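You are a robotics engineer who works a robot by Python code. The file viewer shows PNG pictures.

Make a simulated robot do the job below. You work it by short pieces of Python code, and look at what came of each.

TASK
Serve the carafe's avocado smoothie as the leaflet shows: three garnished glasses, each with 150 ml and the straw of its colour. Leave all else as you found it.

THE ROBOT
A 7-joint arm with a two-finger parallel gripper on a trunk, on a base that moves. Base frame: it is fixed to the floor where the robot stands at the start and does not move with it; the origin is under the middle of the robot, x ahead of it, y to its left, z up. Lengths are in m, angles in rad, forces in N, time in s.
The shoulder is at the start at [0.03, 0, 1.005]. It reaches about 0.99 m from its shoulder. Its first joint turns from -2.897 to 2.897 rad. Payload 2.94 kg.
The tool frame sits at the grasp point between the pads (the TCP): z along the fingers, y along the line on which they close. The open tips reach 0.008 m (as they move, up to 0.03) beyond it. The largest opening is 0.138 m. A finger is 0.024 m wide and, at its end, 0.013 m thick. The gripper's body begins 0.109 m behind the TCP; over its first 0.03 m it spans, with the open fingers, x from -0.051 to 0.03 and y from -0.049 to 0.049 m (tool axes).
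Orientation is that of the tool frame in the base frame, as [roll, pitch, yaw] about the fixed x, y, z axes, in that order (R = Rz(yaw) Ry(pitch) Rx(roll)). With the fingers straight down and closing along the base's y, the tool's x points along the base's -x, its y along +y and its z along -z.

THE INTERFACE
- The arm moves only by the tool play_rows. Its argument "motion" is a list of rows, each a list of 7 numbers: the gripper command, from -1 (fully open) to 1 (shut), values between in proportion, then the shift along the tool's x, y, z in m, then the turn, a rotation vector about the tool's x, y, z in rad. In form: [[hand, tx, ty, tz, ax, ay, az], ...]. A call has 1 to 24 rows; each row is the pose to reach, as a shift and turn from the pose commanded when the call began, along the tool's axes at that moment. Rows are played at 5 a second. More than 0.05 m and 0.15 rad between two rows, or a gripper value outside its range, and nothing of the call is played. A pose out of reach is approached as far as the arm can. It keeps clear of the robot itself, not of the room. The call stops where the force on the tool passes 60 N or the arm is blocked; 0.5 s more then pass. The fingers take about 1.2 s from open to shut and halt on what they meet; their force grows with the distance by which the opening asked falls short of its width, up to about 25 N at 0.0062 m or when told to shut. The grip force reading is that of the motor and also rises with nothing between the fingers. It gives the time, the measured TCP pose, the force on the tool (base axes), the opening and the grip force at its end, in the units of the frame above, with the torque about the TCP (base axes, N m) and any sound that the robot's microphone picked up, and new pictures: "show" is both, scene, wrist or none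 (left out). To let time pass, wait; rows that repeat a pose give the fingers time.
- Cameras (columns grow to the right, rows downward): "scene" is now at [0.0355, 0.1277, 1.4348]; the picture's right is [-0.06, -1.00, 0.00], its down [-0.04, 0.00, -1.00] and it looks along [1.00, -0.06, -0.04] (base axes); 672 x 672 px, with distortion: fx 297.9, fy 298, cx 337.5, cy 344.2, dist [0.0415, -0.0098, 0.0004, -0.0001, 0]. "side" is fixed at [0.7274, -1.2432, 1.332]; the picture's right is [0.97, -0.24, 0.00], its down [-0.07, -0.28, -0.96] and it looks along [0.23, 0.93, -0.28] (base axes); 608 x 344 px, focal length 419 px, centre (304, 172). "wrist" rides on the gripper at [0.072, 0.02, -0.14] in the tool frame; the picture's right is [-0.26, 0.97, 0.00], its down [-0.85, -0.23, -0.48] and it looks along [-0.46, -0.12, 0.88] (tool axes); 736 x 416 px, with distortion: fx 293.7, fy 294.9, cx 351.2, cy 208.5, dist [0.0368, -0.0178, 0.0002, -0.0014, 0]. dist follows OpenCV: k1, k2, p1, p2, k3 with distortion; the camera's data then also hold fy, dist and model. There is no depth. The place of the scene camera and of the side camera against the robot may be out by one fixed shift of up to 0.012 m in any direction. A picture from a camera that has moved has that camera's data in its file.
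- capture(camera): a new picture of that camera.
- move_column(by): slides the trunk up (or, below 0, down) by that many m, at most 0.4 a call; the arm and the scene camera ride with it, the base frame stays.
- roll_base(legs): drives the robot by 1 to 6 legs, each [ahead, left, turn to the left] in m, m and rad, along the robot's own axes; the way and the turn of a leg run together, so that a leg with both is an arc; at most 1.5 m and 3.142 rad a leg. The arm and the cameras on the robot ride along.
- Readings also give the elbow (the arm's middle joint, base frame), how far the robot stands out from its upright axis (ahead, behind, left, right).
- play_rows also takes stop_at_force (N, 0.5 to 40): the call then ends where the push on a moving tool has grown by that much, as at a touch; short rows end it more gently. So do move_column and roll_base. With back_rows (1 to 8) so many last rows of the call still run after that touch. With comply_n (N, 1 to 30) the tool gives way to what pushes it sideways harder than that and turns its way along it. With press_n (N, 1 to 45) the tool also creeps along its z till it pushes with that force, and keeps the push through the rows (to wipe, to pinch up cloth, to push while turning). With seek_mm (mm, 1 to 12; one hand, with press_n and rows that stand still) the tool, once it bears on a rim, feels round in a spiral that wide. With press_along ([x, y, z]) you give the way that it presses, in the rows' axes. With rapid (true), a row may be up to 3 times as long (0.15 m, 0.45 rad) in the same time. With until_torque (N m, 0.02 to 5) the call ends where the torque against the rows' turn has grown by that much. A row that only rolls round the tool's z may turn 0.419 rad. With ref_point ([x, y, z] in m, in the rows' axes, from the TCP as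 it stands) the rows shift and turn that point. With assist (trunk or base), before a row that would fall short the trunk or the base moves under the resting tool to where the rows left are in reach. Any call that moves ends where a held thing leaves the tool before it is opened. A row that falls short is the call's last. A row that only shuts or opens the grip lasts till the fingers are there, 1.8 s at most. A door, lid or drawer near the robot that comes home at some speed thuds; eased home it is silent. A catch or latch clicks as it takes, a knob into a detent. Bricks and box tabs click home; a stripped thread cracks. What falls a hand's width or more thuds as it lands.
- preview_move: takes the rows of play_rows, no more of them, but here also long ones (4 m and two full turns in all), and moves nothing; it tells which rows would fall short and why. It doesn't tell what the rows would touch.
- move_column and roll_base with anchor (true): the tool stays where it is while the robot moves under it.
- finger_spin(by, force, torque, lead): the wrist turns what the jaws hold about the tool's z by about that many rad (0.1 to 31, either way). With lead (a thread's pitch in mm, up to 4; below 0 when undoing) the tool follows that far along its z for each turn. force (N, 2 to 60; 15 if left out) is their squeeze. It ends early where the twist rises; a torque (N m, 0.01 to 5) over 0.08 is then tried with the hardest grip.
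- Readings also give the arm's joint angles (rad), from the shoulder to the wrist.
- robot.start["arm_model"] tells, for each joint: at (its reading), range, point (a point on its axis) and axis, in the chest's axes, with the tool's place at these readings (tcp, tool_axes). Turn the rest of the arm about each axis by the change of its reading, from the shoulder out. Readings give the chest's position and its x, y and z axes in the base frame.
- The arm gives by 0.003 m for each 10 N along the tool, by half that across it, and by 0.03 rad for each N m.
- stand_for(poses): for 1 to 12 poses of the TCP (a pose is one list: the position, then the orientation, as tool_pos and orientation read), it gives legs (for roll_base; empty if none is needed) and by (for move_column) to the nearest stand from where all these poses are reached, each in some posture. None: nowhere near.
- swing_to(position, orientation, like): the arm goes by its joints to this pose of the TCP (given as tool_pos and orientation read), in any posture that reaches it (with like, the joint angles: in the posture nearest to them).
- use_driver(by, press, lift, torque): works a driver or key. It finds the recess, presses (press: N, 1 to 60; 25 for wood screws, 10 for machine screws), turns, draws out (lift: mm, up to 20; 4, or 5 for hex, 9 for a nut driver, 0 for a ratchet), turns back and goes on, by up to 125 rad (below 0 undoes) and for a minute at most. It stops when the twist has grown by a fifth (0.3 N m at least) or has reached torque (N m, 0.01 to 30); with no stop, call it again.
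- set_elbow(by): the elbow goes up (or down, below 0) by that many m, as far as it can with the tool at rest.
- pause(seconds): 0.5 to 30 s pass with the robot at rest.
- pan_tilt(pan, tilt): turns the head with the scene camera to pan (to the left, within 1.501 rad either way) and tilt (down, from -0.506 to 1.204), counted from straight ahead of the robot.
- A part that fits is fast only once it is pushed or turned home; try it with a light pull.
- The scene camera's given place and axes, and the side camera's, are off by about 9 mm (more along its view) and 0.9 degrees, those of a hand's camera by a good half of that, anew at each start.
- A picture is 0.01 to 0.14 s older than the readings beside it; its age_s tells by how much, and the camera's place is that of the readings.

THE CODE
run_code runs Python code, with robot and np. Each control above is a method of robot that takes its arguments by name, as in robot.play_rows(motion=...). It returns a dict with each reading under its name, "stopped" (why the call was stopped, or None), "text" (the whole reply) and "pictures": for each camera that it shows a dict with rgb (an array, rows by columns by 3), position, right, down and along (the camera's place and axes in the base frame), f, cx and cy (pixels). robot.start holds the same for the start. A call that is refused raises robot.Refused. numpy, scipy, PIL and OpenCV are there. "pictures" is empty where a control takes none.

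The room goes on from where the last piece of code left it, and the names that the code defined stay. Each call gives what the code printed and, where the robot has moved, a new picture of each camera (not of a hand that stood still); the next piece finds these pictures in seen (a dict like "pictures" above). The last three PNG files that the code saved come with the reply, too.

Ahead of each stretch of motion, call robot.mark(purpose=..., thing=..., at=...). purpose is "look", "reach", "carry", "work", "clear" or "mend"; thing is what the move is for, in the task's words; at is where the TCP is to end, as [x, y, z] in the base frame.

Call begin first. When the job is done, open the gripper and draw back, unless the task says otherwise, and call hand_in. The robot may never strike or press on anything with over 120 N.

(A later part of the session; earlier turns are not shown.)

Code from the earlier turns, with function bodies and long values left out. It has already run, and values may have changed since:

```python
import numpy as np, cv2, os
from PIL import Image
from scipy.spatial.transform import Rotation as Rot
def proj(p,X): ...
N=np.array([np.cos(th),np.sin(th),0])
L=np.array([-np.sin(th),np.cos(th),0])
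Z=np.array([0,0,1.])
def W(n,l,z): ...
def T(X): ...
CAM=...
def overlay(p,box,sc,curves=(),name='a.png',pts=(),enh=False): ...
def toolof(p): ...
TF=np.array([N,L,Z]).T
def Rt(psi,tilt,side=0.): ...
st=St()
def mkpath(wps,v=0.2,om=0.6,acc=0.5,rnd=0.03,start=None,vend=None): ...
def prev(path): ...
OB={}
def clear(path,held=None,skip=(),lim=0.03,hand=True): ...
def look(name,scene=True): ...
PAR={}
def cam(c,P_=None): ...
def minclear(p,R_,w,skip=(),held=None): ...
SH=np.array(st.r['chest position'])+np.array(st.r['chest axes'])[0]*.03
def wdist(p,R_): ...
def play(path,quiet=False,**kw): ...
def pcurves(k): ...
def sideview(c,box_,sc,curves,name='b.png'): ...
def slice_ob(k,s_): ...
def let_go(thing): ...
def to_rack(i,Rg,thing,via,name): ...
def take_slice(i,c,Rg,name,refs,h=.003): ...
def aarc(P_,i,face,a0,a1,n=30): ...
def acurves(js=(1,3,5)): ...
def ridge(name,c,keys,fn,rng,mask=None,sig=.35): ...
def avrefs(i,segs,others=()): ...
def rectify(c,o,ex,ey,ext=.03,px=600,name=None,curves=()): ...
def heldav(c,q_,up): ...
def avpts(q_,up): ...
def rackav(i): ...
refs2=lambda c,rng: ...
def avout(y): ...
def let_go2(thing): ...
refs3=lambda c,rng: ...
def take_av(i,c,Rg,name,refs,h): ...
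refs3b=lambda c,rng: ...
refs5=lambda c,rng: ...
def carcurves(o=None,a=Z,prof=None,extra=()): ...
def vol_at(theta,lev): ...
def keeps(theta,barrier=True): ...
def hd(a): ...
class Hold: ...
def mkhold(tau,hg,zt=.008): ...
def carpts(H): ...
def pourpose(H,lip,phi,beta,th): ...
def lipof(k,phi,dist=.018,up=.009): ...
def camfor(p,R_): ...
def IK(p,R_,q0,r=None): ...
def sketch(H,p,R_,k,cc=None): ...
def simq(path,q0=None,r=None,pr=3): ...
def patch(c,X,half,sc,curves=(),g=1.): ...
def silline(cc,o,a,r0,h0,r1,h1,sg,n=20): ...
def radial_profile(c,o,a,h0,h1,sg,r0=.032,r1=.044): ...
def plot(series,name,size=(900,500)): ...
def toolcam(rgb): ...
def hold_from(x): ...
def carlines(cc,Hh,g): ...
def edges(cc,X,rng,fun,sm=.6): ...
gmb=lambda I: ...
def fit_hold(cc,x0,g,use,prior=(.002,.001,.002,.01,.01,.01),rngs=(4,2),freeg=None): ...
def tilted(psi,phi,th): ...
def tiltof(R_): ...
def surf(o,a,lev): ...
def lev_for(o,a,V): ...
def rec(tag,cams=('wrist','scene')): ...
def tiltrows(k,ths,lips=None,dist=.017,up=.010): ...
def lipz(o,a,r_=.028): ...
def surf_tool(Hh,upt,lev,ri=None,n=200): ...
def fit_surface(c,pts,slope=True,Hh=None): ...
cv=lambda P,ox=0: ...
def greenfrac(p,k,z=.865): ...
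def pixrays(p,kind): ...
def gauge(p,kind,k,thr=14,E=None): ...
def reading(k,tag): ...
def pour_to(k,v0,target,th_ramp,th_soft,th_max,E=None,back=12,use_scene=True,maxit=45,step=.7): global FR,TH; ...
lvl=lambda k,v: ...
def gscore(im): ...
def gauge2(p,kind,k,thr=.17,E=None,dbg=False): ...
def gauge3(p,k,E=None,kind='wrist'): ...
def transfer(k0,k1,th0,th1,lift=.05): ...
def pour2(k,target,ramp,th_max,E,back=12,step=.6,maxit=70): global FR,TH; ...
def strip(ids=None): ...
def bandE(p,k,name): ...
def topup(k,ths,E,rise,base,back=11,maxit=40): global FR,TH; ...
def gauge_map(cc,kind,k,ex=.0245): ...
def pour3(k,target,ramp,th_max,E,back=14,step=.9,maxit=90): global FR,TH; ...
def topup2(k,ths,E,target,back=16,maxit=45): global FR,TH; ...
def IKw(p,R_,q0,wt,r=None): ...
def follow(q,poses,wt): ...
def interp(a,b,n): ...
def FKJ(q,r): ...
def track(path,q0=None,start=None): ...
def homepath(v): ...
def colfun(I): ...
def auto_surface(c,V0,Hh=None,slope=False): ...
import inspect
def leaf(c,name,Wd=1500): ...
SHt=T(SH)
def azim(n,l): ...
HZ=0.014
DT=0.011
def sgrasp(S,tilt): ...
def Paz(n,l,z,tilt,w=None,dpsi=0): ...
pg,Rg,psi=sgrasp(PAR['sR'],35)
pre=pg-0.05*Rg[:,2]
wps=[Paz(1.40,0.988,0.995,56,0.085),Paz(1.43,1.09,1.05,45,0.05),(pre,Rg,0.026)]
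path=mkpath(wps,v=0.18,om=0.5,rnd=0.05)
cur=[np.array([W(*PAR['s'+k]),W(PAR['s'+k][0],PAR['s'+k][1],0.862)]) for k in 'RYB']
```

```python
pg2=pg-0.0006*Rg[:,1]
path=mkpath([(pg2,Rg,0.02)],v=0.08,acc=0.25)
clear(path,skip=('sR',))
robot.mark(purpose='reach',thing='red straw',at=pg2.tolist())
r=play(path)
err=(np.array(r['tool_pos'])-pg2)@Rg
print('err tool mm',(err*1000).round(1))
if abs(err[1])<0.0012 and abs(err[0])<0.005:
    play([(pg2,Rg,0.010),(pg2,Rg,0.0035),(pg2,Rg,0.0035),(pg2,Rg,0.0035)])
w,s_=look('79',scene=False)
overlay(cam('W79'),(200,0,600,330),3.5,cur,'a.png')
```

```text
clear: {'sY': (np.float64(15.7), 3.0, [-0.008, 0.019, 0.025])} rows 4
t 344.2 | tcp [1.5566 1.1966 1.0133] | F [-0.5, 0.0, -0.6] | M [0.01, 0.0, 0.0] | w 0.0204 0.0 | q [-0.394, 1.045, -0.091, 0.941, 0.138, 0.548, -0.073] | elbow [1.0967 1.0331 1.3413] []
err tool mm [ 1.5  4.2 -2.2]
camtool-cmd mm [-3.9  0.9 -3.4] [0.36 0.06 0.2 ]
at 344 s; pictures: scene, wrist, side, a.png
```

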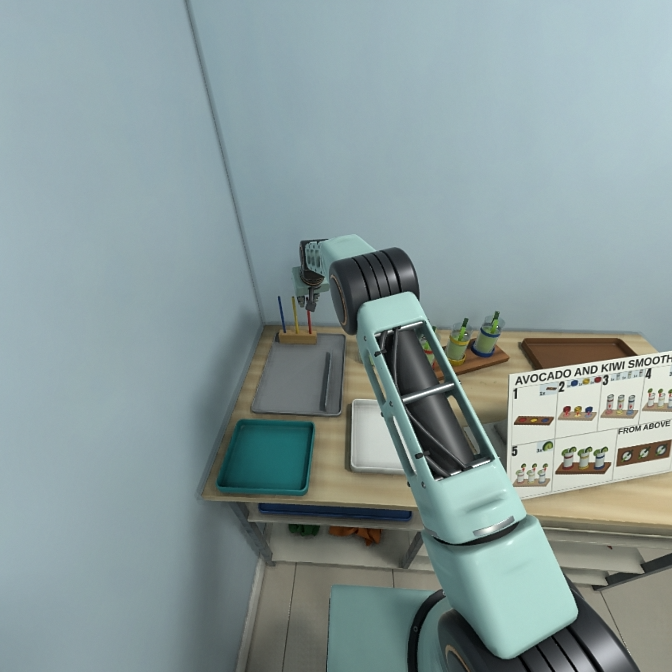

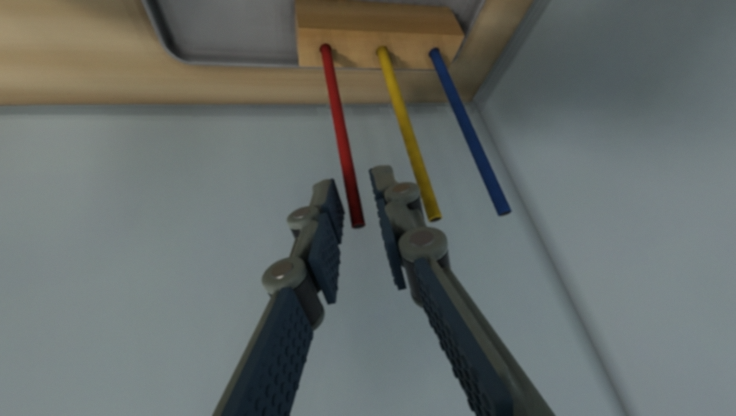

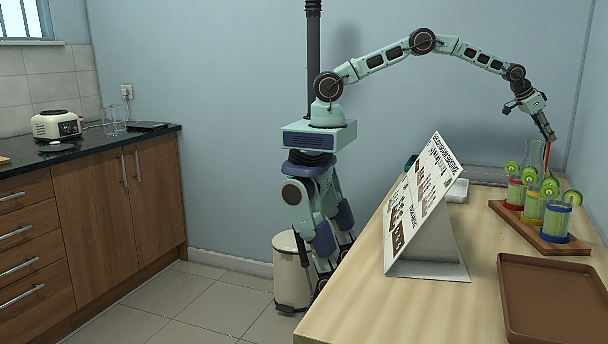

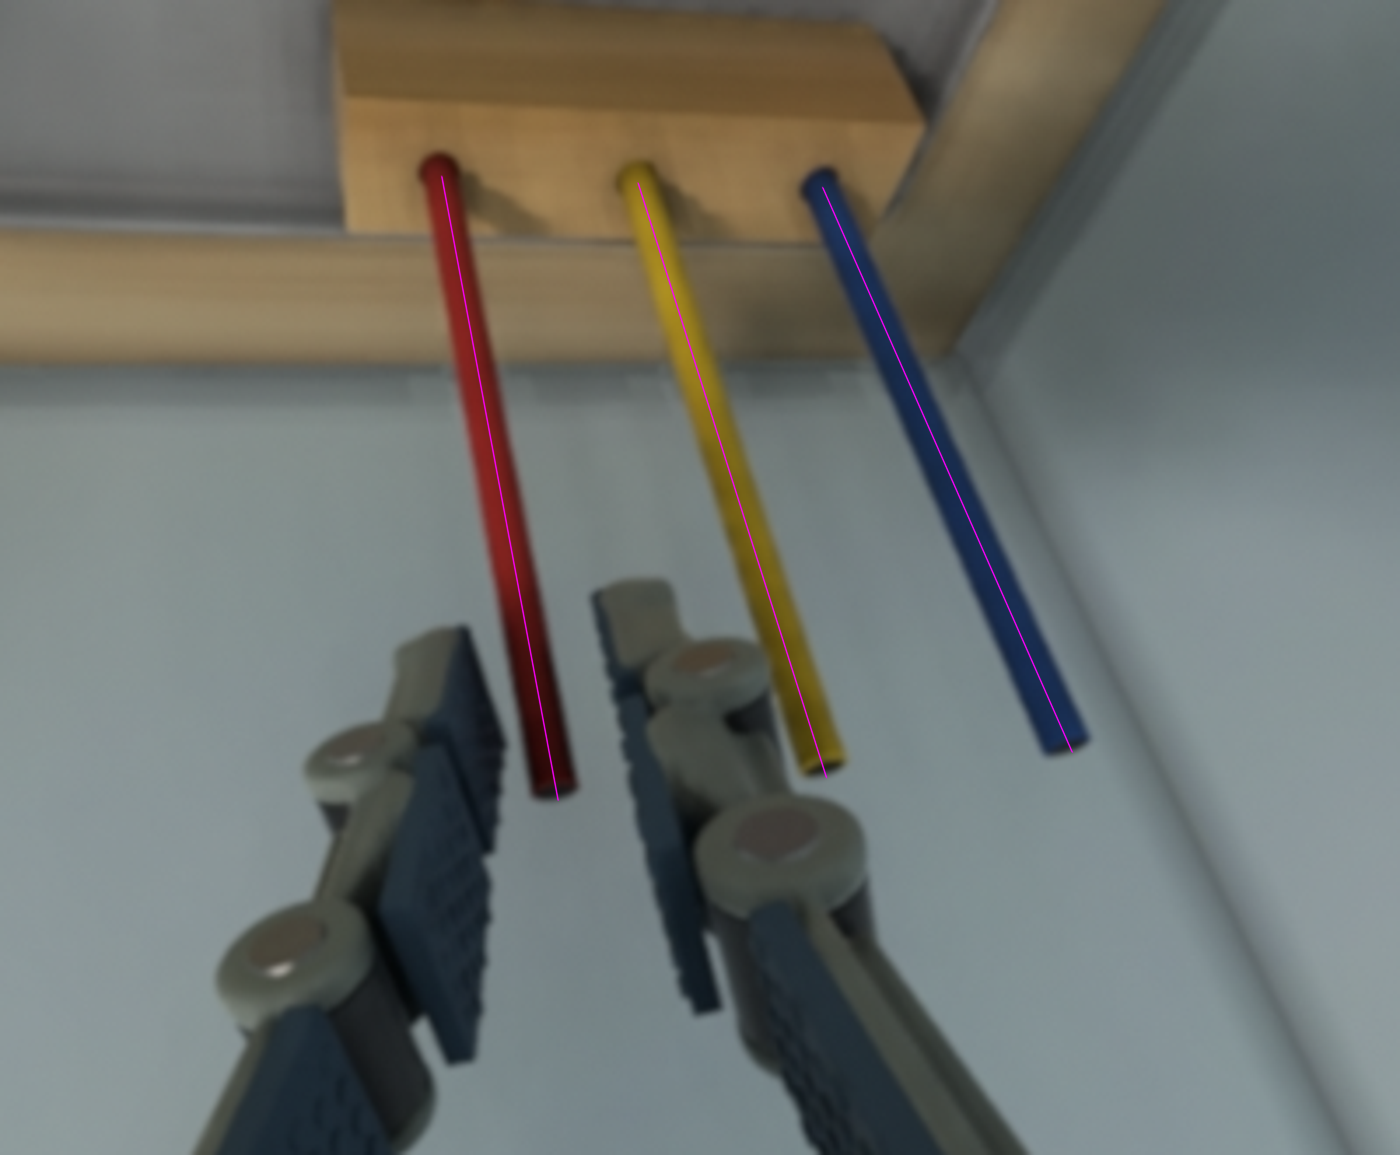

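```python
t_,R_=toolof(CAM['W79'][1])
print('straw top in tool',((W(*PAR['sR'])-t_)@R_*1000).round(1))
print(st.r['text'])
```

```text
straw top in tool [-11.   -1.6   4.1]
clock: 344.2
tool_pos: [1.9629, 0.0428, 1.0133]
orientation: [3.136, 0.612, 2.861]
contact_force: [-0.5, 0.0, -0.6]
wrist_torque: [0.01, 0.0, 0.0]
width: 0.0204
gripper_force: 0.0
joint angles: [-0.394, 1.045, -0.091, 0.941, 0.138, 0.548, -0.073]
elbow: [1.4955, 0.1833, 1.3413]
joints allow a turn about the tool's z of: [3.491, -3.491]
trunk travel left (down, up): [-0.413, 0.041]
robot x, y, heading: [1.1498, 0.2828, -0.629]
stands out: [0.83, 0.283, 0.315, 0.283]
chest position: [1.1498, 0.2807, 1.1923]
chest axes: [[0.809, -0.5877, 0.0001], [0.5877, 0.809, 0.0], [-0.0001, 0.0, 1.0]]
head pan, tilt: [0.049, 0.749]
at 344 s; pictures: none, as the robot has not moved
```

```python
pg3=pg2+Rg@np.array([-0.0035,-0.0022,0.0])
robot.mark(purpose='reach',thing='red straw',at=pg3.tolist())
r=play([(pg2*.4+pg3*.6,Rg,0.017),(pg3,Rg,0.013),(pg3,Rg,0.008),(pg3,Rg,0.0035),(pg3,Rg,0.0035),(pg3,Rg,0.0035)])
w,s_=look('80',scene=False)
t_,R_=toolof(CAM['W80'][1])
print('straw top in tool',((W(*PAR['sR'])-t_)@R_*1000).round(1))
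overlay(cam('W80'),(200,0,600,330),3.5,cur,'a.png')
```

```text
t 346.8 | tcp [1.5614 1.1945 1.0147] | F [-0.1, 0.4, 0.8] | M [-0.03, 0.01, 0.0] | w 0.0082 18.6 | q [-0.387, 1.054, -0.089, 0.916, 0.138, 0.564, -0.077] | elbow [1.0978 1.0296 1.3442] ['mean force: [0.11, -0.14, 0.07]']
camtool-cmd mm [-2.8  0.7 -0.8] [0.31 0.09 0.19]
straw top in tool [-5.2  1.1  5.7]
at 347 s; pictures: scene, wrist, side, a.png
```

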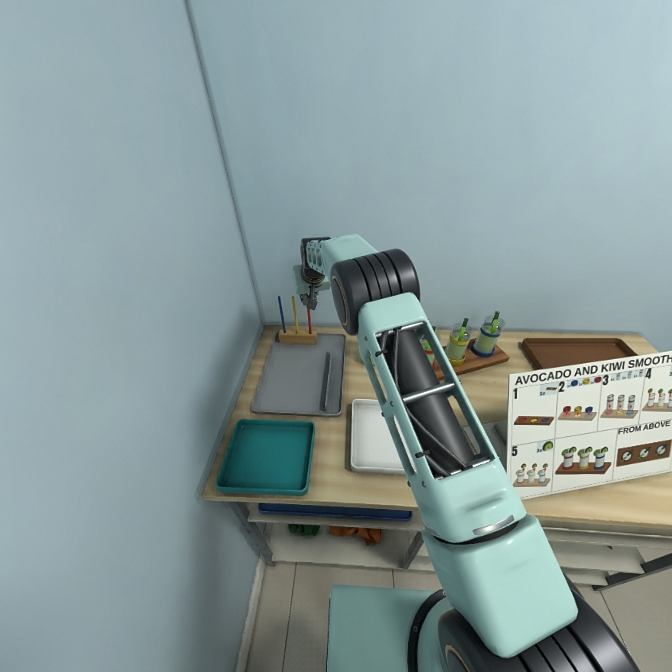

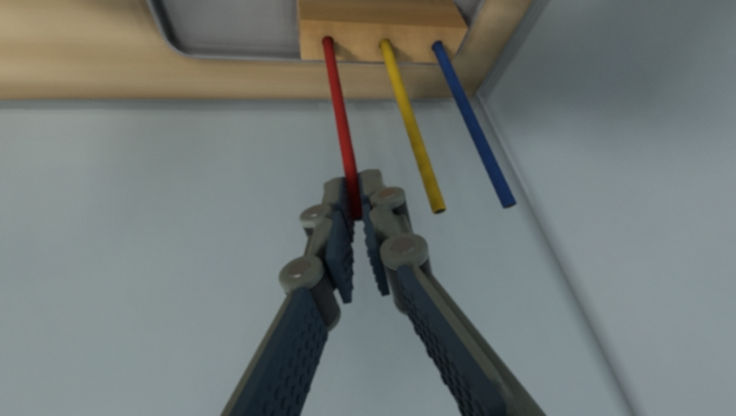

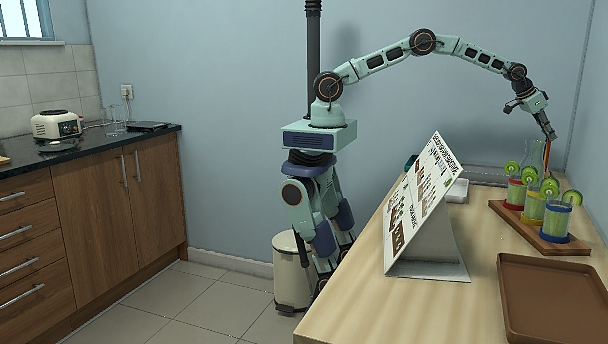

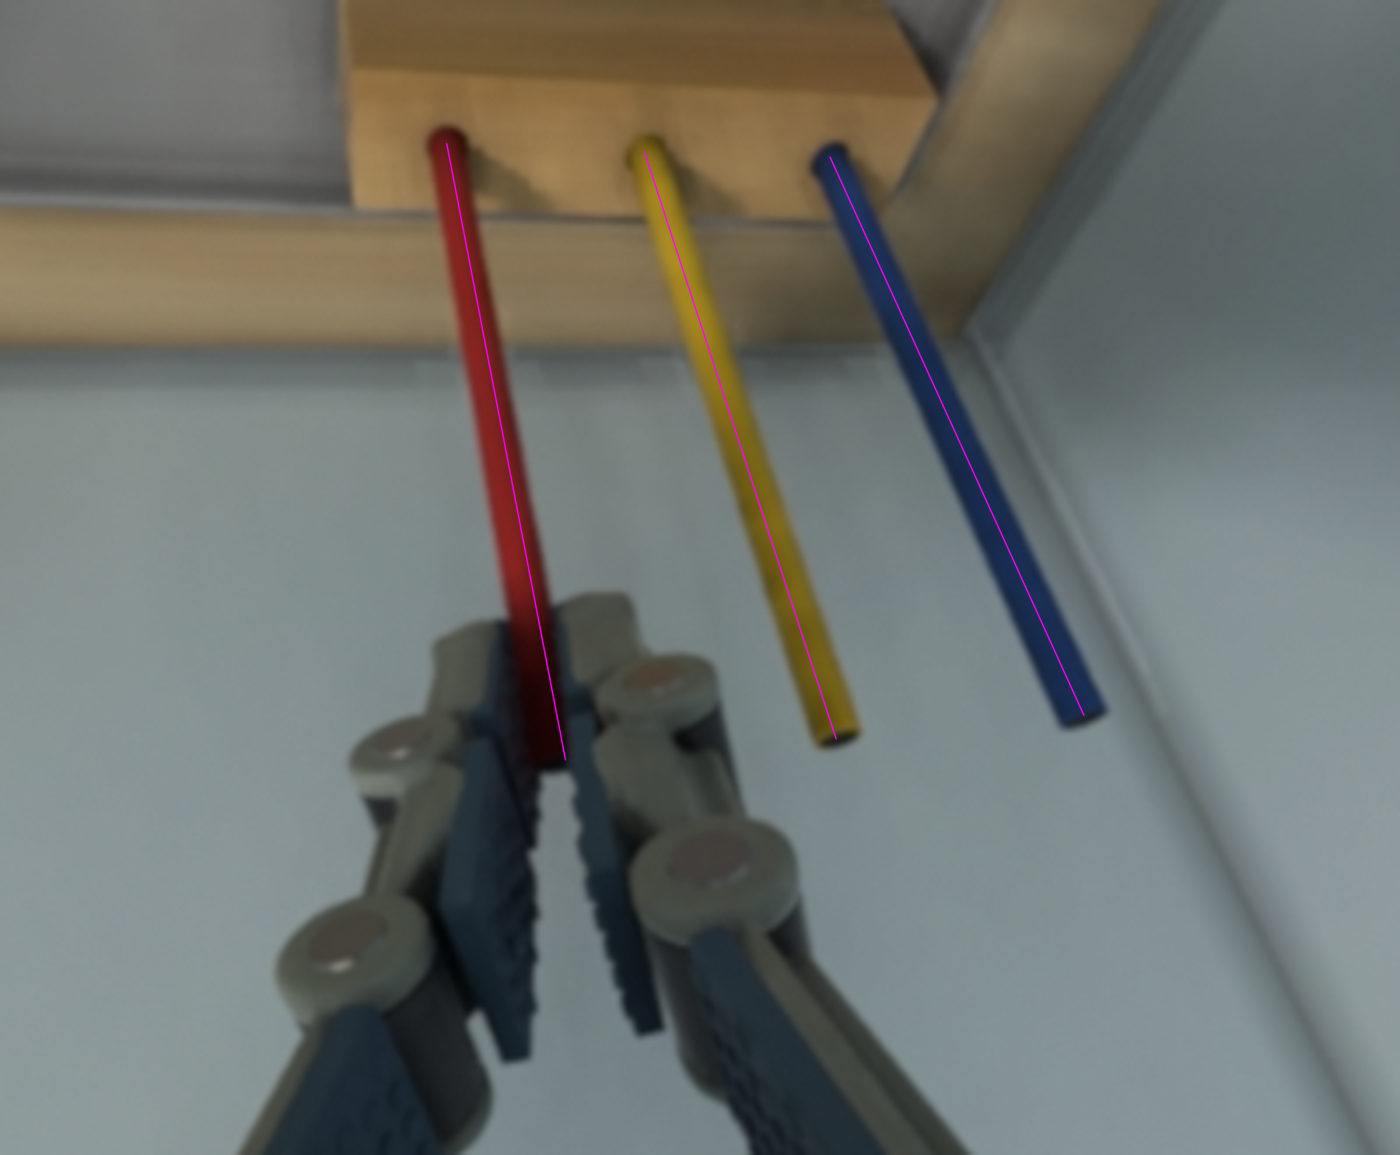

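```python
up=st.p+0.055*Z
robot.mark(purpose='carry',thing='red straw',at=W(1.447,0.834,1.02).tolist())
r=play(mkpath([(up,Rg,0.0035)],v=0.05,acc=0.15))
w,s_=look('81')
overlay(cam('W81'),(250,0,520,250),5,cur[1:],'a.png')
```

```text
t 348.7 | tcp [1.5617 1.1937 1.069 ] | F [0.8, -0.5, 0.1] | M [0.0, 0.01, 0.01] | w 0.0082 18.7 | q [-0.389, 1.0, -0.096, 0.86, 0.127, 0.674, -0.063] | elbow [1.0879 1.0288 1.3565] []
camtool-cmd mm [-2.1  1.1 -1.3] [0.35 0.08 0.19]
at 349 s; pictures: scene, wrist, side, a.png
```

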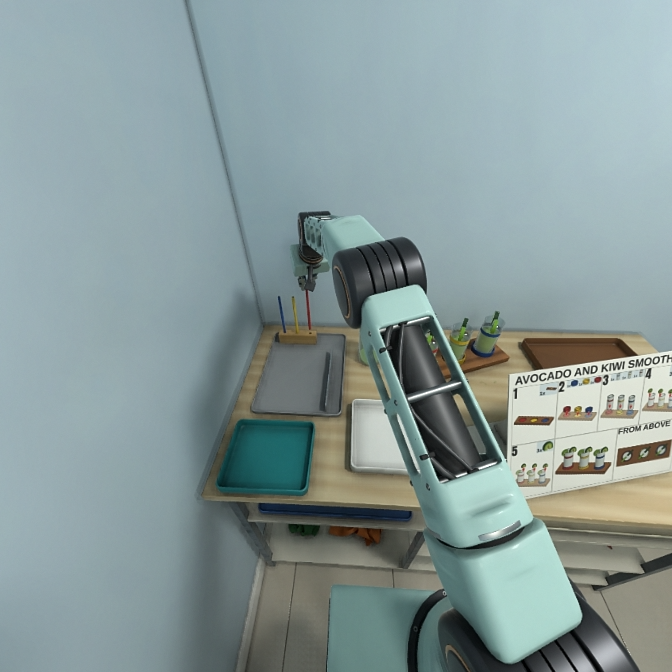

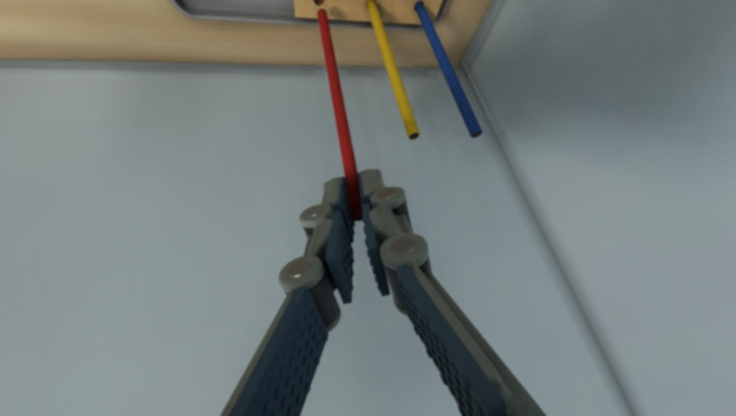

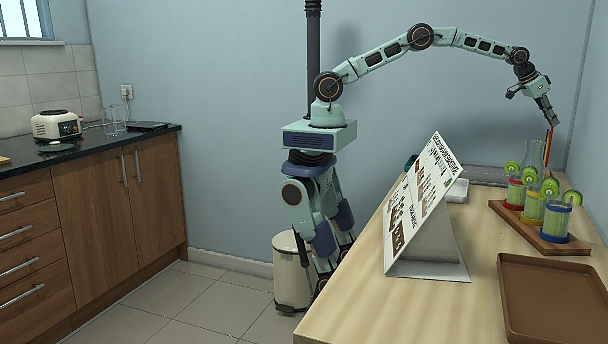

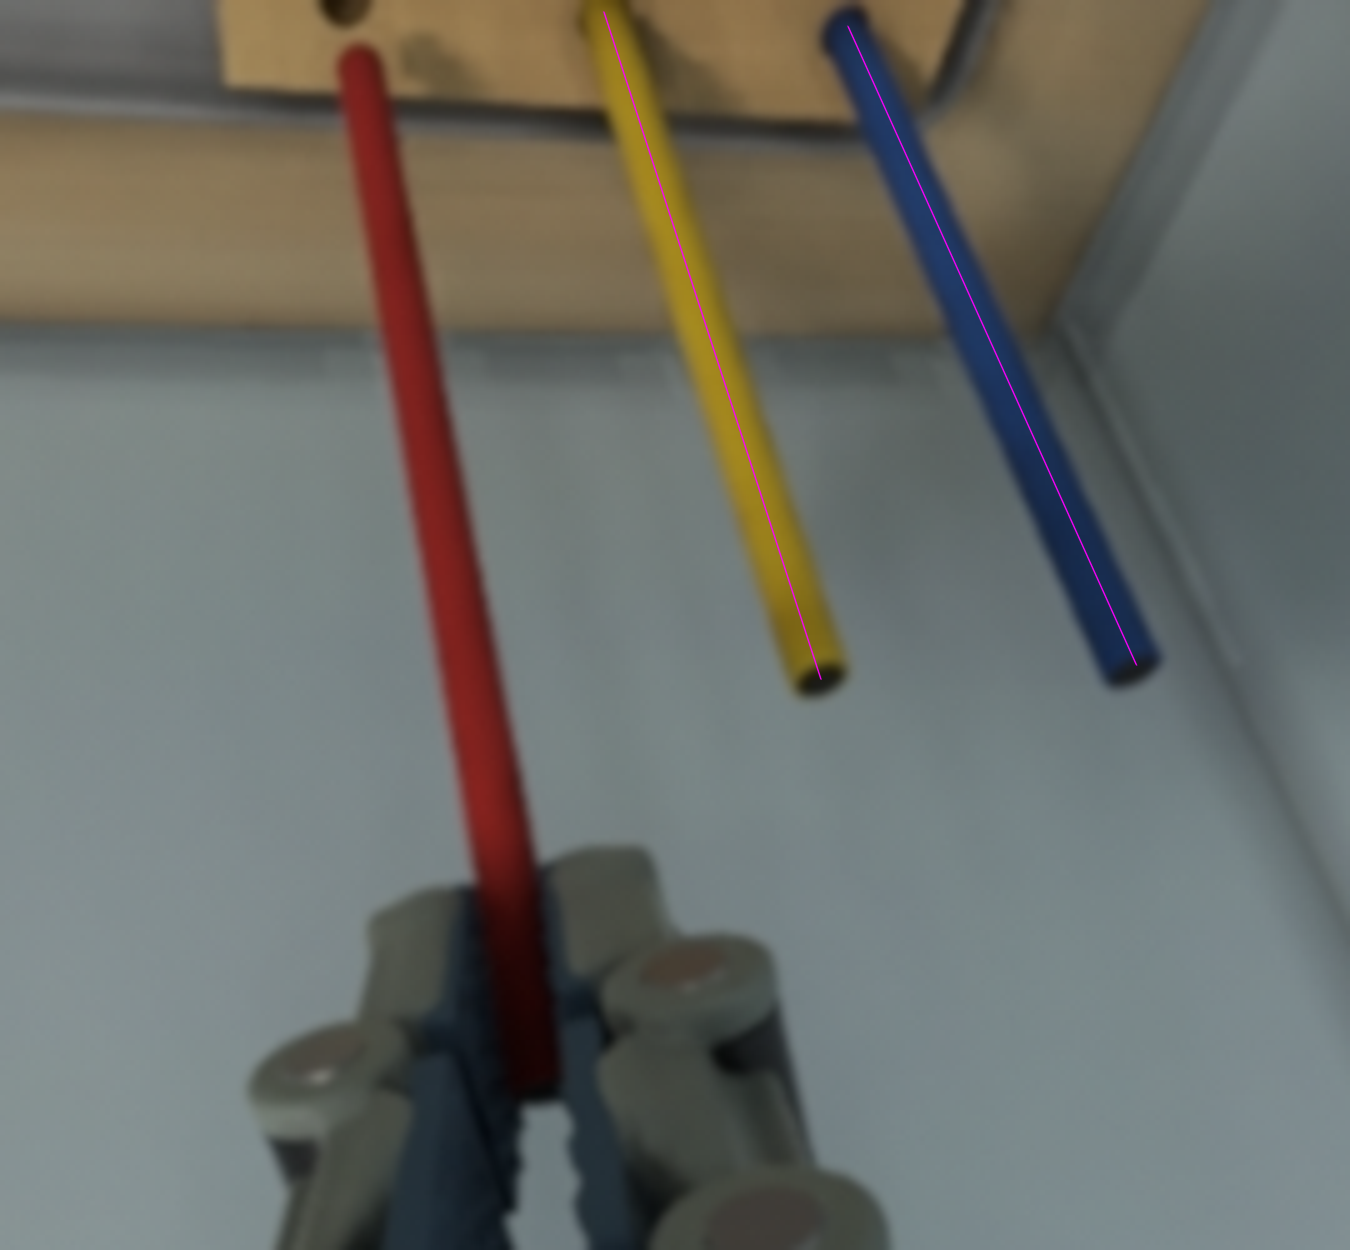

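```python
t0,R0=toolof(CAM['W80'][1]); t1,R1=toolof(CAM['W81'][1])
top_t=(W(*PAR['sR'])-t0)@R0; top_t[1]=0
hole_t=(W(PAR['sR'][0],PAR['sR'][1],0.862)-t0)@R0
ax_t=(hole_t-top_t)/np.linalg.norm(hole_t-top_t)
print(top_t,ax_t)
c=cam('W81')
for Ls in(.17,.175,.18,.185,.19):
    X=t1+R1@(top_t+ax_t*Ls); print(Ls,T(X),proj(c,X).round(1),proj(cam('S81'),X).round(1))
X=t1+R1@(top_t+ax_t*0.18)
a=np.linspace(0,2*np.pi,30); ring=X+.004*(np.cos(a)[:,None]*N+np.sin(a)[:,None]*L)
i1=overlay(c,(300,0,350,50),14,[ring],None)
i2=overlay(cam('S81'),(285,300,335,350),14,[ring],None)
Image.fromarray(np.hstack([i1,i2])).save('a.png')
```

```text
[-0.00521523  0.          0.00567761] [0.57389617 0.00169902 0.81892631]
0.17 [1.5684 1.1974 0.8964] [324.   24.1] [309.2 325.1]
0.175 [1.5684 1.1975 0.8914] [323.3  20.2] [309.3 326.2]
0.18 [1.5684 1.1975 0.8864] [322.6  16.5] [309.4 327.4]
0.185 [1.5684 1.1975 0.8814] [322.   12.8] [309.4 328.5]
0.19 [1.5684 1.1976 0.8764] [321.3   9.1] [309.5 329.6]
at 349 s; pictures: a.png
```

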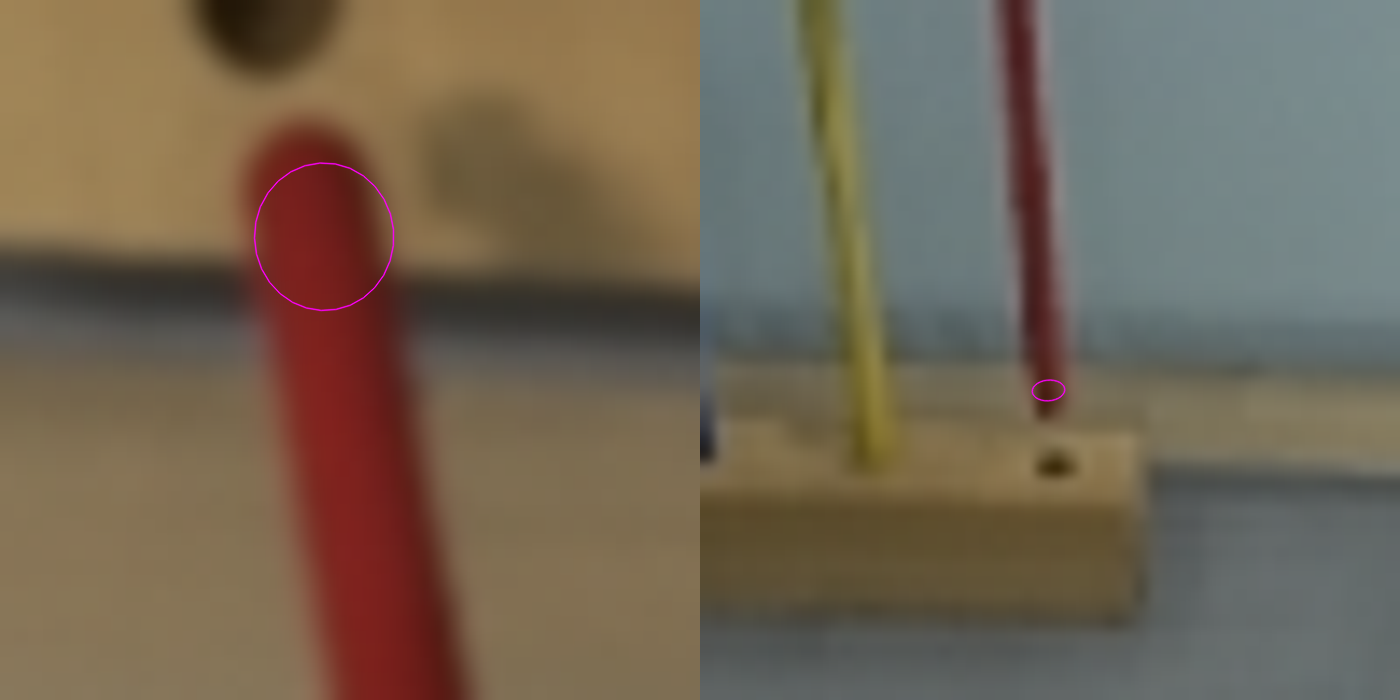

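```python
SL=0.1845
bot_t=top_t+ax_t*SL+np.array([0,-.0005,0]); ax_t=(bot_t-top_t)/np.linalg.norm(bot_t-top_t)
def spts(top_t,bot_t): return np.array([list(top_t+(bot_t-top_t)*a)+[.004] for a in np.linspace(0.02,.98,40)])
held=spts(top_t,bot_t)
for k in 'RYB':
    o=OB['s'+k]; OB['s'+k]=('c',o[1],o[2],.004,o[4],o[5])
sRold=OB.pop('sR')
def Bp(n,l,z,tilt=35,roll=0,dpsi=0):
    """pose that puts the straw's foot at (n,l,z)"""
    R_=Rt(azim(n,l)+dpsi,tilt)@Rot.from_euler('z',roll,degrees=True).as_matrix()
    return (W(n,l,z)-R_@bot_t,R_,0.0035)
AL=-23.11; e1=np.array([np.cos(np.radians(AL)),np.sin(np.radians(AL))]); e2=np.array([-e1[1],e1[0]])
def gl(k,a,b,z): x=PAR['p'+k]+a*e1+b*e2; return (x[0],x[1],z)
wps=[Bp(1.555,1.185,0.93),Bp(1.51,1.10,1.05),Bp(1.475,0.97,1.065),Bp(*gl('R',0,.018,1.045)),Bp(*gl('R',0,.015,1.0))]
path=mkpath(wps,v=0.22,om=0.5,acc=0.4,rnd=0.05)
clear(path,held,lim=0.04); print(track(path).round(2)); print([wdist(p,R_) for p,R_,_ in path])
def rep(k,pose):
    p,R_,_=pose; b=T(p+R_@bot_t); t=T(p+R_@top_t); out=[]
    for z in(b[2],0.942,0.9659,0.986,t[2]):
        x=b+(t-b)*(z-b[2])/(t[2]-b[2]); d=x[:2]-PAR['p'+k]; out.append((round(z,3),round(d@e1*1000,1),round(d@e2*1000,1)))
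    print([tuple(map(float,o)) for o in out], 'lean',np.degrees(np.arccos((t-b)[2]/np.linalg.norm(t-b))).round(1))
for roll in(-18,18):
    rep('R',Bp(*gl('R',0,-0.006,0.845),roll=roll))
```

```text
clear: {'kR': (np.float64(16.8), 13.0, [0.099, -0.0, 0.154]), 'aR': (np.float64(19.4), 13.0, [0.099, -0.0, 0.154]), 'blk': (np.float64(30.6), 0.0, [0.099, -0.0, 0.154]), 'gRp': (np.float64(33.8), 13.0, [0.099, -0.0, 0.154]), 'carN': (np.float64(38.8), 6.7, [0.099, -0.0, 0.154])} rows 14
[[-0.39  0.98 -0.1   0.87  0.12  0.69 -0.06]
 [-0.39  0.91 -0.11  0.92  0.12  0.71 -0.06]
 [-0.38  0.82 -0.12  0.99  0.12  0.73 -0.06]
 [-0.37  0.73 -0.13  1.05  0.12  0.76 -0.06]
 [-0.35  0.65 -0.14  1.09  0.12  0.79 -0.06]
 [-0.33  0.58 -0.15  1.15  0.12  0.81 -0.06]
 [-0.3   0.51 -0.17  1.23  0.12  0.79 -0.07]
 [-0.26  0.45 -0.19  1.31  0.13  0.78 -0.07]
 [-0.22  0.41 -0.21  1.37  0.13  0.76 -0.08]
 [-0.18  0.39 -0.23  1.42  0.14  0.73 -0.09]
 [-0.14  0.38 -0.25  1.46  0.16  0.71 -0.1 ]
 [-0.1   0.38 -0.26  1.5   0.17  0.66 -0.12]
 [-0.09  0.39 -0.26  1.55  0.19  0.6  -0.13]
 [-0.08  0.4  -0.25  1.57  0.19  0.57 -0.14]]
[0.675, 0.669, 0.659, 0.65, 0.644, 0.635, 0.621, 0.607, 0.595, 0.585, 0.577, 0.568, 0.558, 0.553]
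[(0.845, 0.0, -6.0), (0.942, -6.8, 10.4), (0.966, -8.5, 14.4), (0.986, -9.9, 17.8), (1.026, -12.7, 24.6)] lean 10.4
[(0.845, 0.0, -6.0), (0.942, 2.4, -23.3), (0.966, 3.0, -27.6), (0.986, 3.5, -31.2), (1.027, 4.5, -38.4)] lean 10.2
at 349 s; pictures: none, as the robot has not moved
```

```python
robot.mark(purpose='carry',thing='red straw',at=path[-1][0].tolist())
r=play(path)
w,s_=look('82')
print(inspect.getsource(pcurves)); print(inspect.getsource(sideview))
t1,R1=toolof(CAM['W82'][1])
line=np.array([t1+R1@top_t,t1+R1@bot_t]); print(T(line[0]),T(line[1]))
rep('R',(t1,R1,0))
overlay(cam('W82'),(200,0,500,250),4.5,[line]+list(pcurves('R')),'a.png')
```

```text
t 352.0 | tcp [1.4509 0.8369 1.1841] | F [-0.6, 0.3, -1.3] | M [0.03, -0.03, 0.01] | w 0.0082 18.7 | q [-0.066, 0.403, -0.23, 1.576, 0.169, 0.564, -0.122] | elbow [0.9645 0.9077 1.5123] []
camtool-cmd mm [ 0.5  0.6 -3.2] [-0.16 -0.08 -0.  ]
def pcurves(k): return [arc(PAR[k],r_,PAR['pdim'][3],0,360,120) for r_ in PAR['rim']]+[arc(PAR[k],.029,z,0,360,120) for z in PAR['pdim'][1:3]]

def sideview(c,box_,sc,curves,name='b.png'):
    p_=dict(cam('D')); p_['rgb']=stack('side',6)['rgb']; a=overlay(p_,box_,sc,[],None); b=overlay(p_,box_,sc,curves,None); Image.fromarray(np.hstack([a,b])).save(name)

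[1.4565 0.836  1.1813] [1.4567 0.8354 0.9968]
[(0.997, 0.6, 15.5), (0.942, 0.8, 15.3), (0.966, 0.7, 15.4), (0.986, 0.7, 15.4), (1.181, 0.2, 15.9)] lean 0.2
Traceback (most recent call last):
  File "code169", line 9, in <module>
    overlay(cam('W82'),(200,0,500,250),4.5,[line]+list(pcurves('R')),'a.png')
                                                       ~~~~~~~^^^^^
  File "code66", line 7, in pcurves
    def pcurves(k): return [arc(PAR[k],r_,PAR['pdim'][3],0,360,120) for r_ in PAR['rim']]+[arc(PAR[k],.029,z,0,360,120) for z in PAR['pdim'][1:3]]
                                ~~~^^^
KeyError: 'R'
at 352 s; pictures: scene, wrist, side
```

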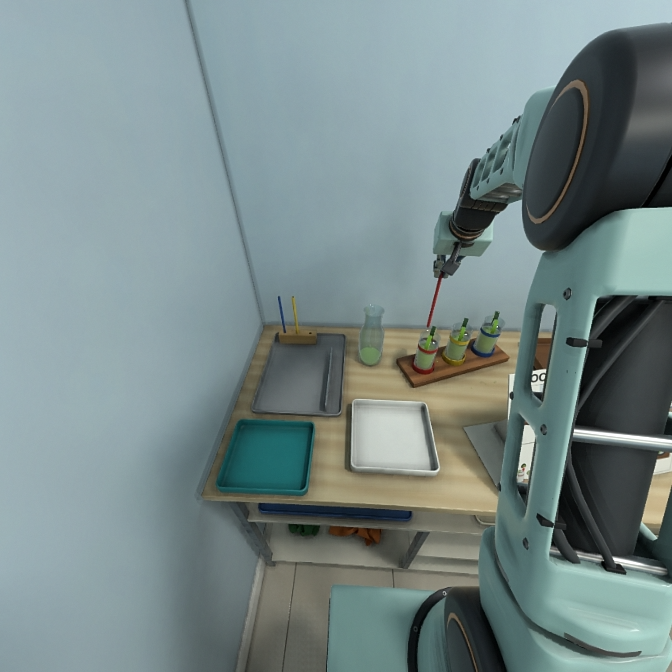

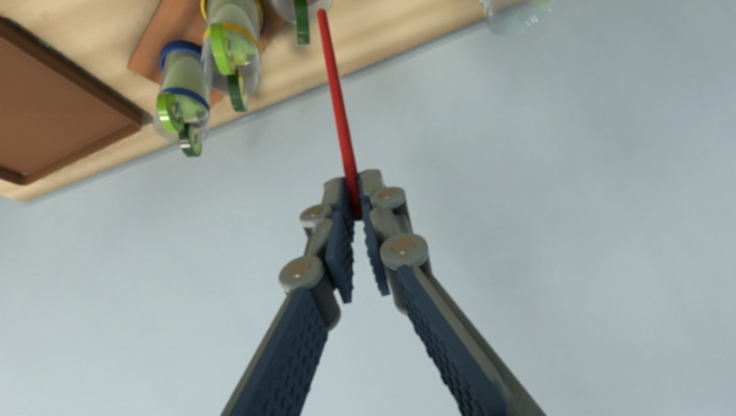

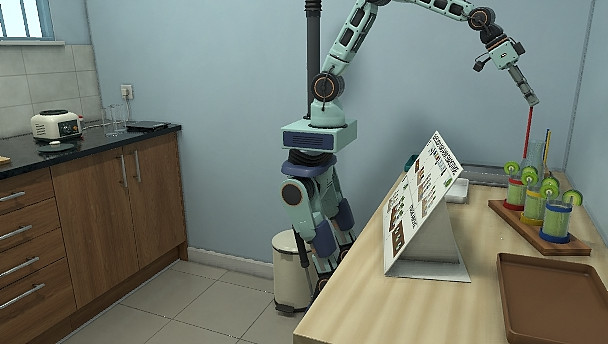

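```python
ext=np.array([line[1],line[1]+(line[1]-line[0])/SL*0.031])
cv_=[line]+pcurves('pR')+pcurves('pY')
a=overlay(cam('W82'),(200,0,380,130),6,cv_,None)
b=overlay(cam('S82'),(390,290,480,355),12,cv_,None)
Image.fromarray(np.vstack([a,b])).save('a.png')
sideview('D',(490,100,590,250),7,cv_,'b.png')
```

```text
at 352 s; pictures: a.png, b.png
```

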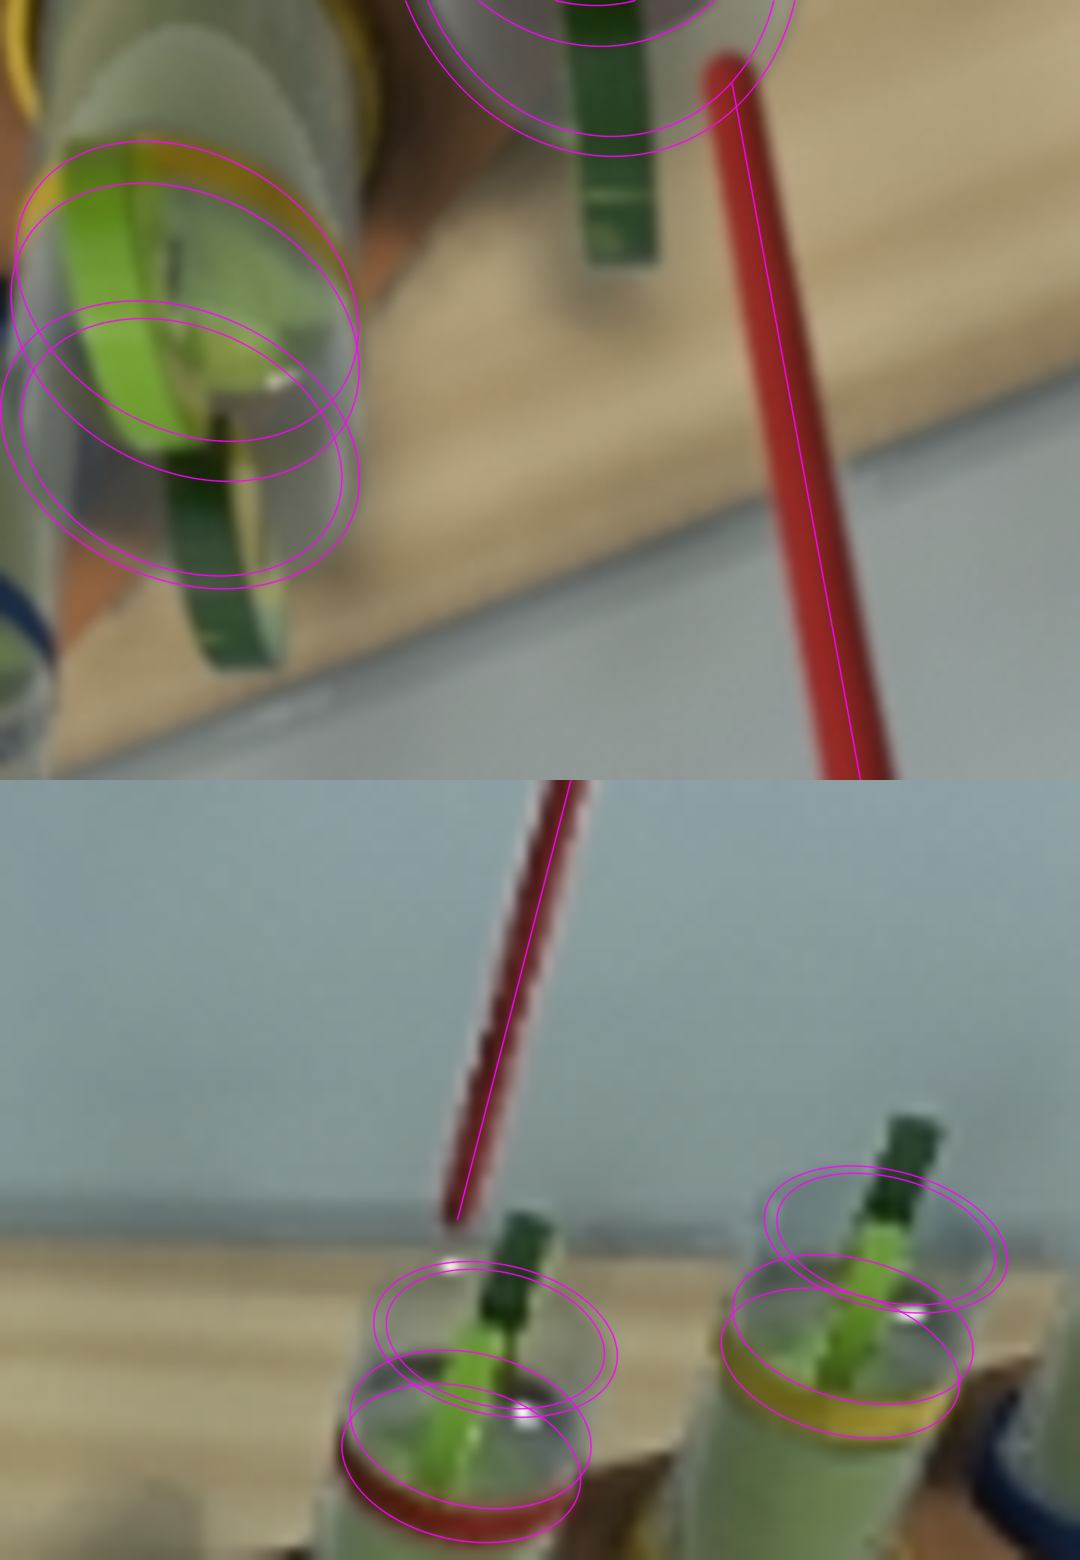

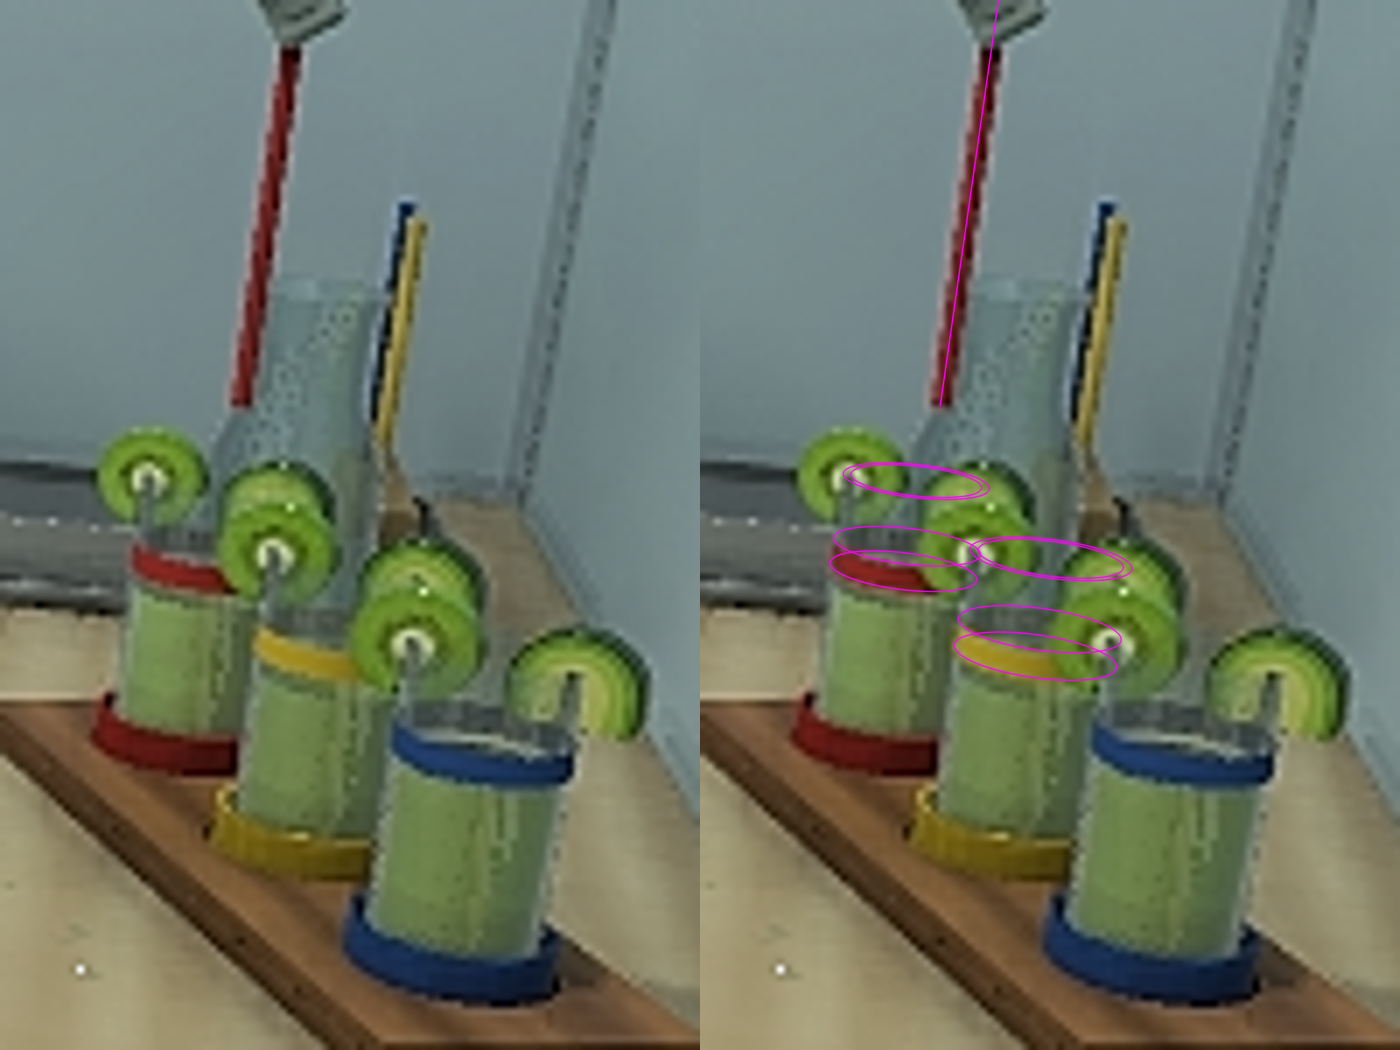

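```python
from scipy.optimize import least_squares
def lean_pose(k,zf,lam,brim=.0155,arim=0.,tilt0=35):
    d=np.r_[np.sin(np.radians(lam))*e2,np.cos(np.radians(lam))]
    x=np.array(gl(k,arim,brim,0.9659)); foot=x+d*(zf-0.9659)/d[2]
    psi=azim(*gl(k,0,brim,0)[:2])
    f=lambda u:Rt(psi,u[0])@Rot.from_euler('z',u[1],degrees=True).as_matrix()
    u=least_squares(lambda u:f(u)@(-ax_t)-TF@d,[tilt0,0]).x
    R_=f(u); return (W(*foot)-R_@bot_t,R_,0.0035)
wps=[lean_pose('R',z,lam) for z,lam in[(0.96,0),(0.92,4),(0.88,8.5),(0.856,11)]]
path=mkpath(wps,v=0.10,om=0.4,acc=0.25,rnd=0.02)
for q in path: rep('R',q)
clear(path,held,lim=0.03,skip=('gRp',)); print(track(path).round(2))
fin=lean_pose('R',0.845,11.5); print(minclear(fin[0],fin[1],0.045),minclear(fin[0],fin[1],0.008))
```

```text
[(0.991, 0.0, 15.1), (0.942, 0.1, 15.0), (0.966, 0.1, 15.1), (0.986, 0.0, 15.1), (1.176, -0.0, 15.3)] lean 0.1
[(0.973, -0.0, 15.3), (0.942, -0.0, 15.2), (0.966, -0.0, 15.3), (0.986, -0.0, 15.3), (1.158, -0.0, 15.5)] lean 0.1
[(0.955, -0.1, 14.9), (0.942, -0.1, 14.8), (0.966, -0.1, 15.1), (0.986, -0.1, 15.3), (1.139, -0.0, 17.2)] lean 0.7
[(0.936, -0.2, 13.6), (0.942, -0.2, 13.8), (0.966, -0.1, 14.8), (0.986, -0.1, 15.6), (1.12, 0.1, 21.2)] lean 2.4
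[(0.918, -0.1, 11.3), (0.942, -0.1, 13.1), (0.966, -0.1, 14.9), (0.986, -0.1, 16.4), (1.102, 0.0, 25.1)] lean 4.3
[(0.9, -0.2, 7.4), (0.942, -0.1, 12.1), (0.966, -0.1, 14.7), (0.986, -0.1, 16.9), (1.083, 0.0, 27.6)] lean 6.3
[(0.882, -0.1, 2.6), (0.942, -0.1, 11.5), (0.966, -0.1, 15.0), (0.986, -0.1, 17.9), (1.064, -0.0, 29.3)] lean 8.3
[(0.864, -0.1, -2.9), (0.942, -0.1, 11.0), (0.966, -0.1, 15.2), (0.986, -0.1, 18.8), (1.046, -0.0, 29.5)] lean 10.1
[(0.856, -0.0, -5.9), (0.942, 0.0, 10.8), (0.966, 0.0, 15.5), (0.986, 0.0, 19.4), (1.037, 0.1, 29.3)] lean 11.0
clear: {'cRp': (np.float64(-1.4), 8.0, [0.099, -0.0, 0.154]), 'kR': (np.float64(3.3), 7.3, [0.054, -0.0, 0.091]), 'aR': (np.float64(3.4), 7.3, [0.054, -0.0, 0.091]), 'board': (np.float64(18.2), 8.0, [0.099, -0.0, 0.154])} rows 9
[[-0.06  0.41 -0.22  1.59  0.18  0.55 -0.13]
 [-0.05  0.42 -0.22  1.62  0.19  0.5  -0.14]
 [-0.04  0.45 -0.2   1.64  0.19  0.47 -0.16]
 [-0.04  0.47 -0.19  1.64  0.19  0.44 -0.2 ]
 [-0.03  0.5  -0.17  1.65  0.18  0.42 -0.24]
 [-0.02  0.54 -0.15  1.65  0.16  0.4  -0.29]
 [-0.01  0.57 -0.13  1.64  0.15  0.38 -0.33]
 [ 0.01  0.6  -0.11  1.64  0.13  0.37 -0.38]
 [ 0.01  0.61 -0.1   1.64  0.13  0.37 -0.4 ]]
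(np.float64(19.5), 'aR') (np.float64(19.9), 'kR')
at 352 s; pictures: none, as the robot has not moved
```

```python
BR=.0162
wps=[lean_pose('R',z,lam,BR) for z,lam in[(0.96,0),(0.92,4),(0.88,8.5),(0.856,11)]]
path=mkpath(wps,v=0.09,om=0.4,acc=0.2,rnd=0.02)
robot.mark(purpose='carry',thing='red straw',at=lean_pose('R',0.845,11.5,BR)[0].tolist())
r=play(path)
w,s_=look('83',scene=False)
t1,R1=toolof(CAM['W83'][1])
line=np.array([t1+R1@top_t,t1+R1@bot_t]); rep('R',(t1,R1,0))
overlay(cam('W83'),(220,0,480,250),5,[line]+list(pcurves('pR')),'a.png')
```

```text
t 354.4 | tcp [1.4534 0.8491 1.0404] | F [-0.2, -0.8, 0.0] | M [0.01, 0.0, -0.02] | w 0.0082 18.9 | q [0.005, 0.613, -0.119, 1.644, 0.171, 0.361, -0.436] | elbow [1.0279 0.9028 1.4712] []
camtool-cmd mm [-1.1 -0.1  0.1] [ 0.44 -0.11  0.01]
[(0.856, -1.2, -4.2), (0.942, -1.1, 11.8), (0.966, -1.1, 16.3), (0.986, -1.1, 20.0), (1.037, -1.0, 29.5)] lean 10.5
at 354 s; pictures: scene, wrist, side, a.png
```

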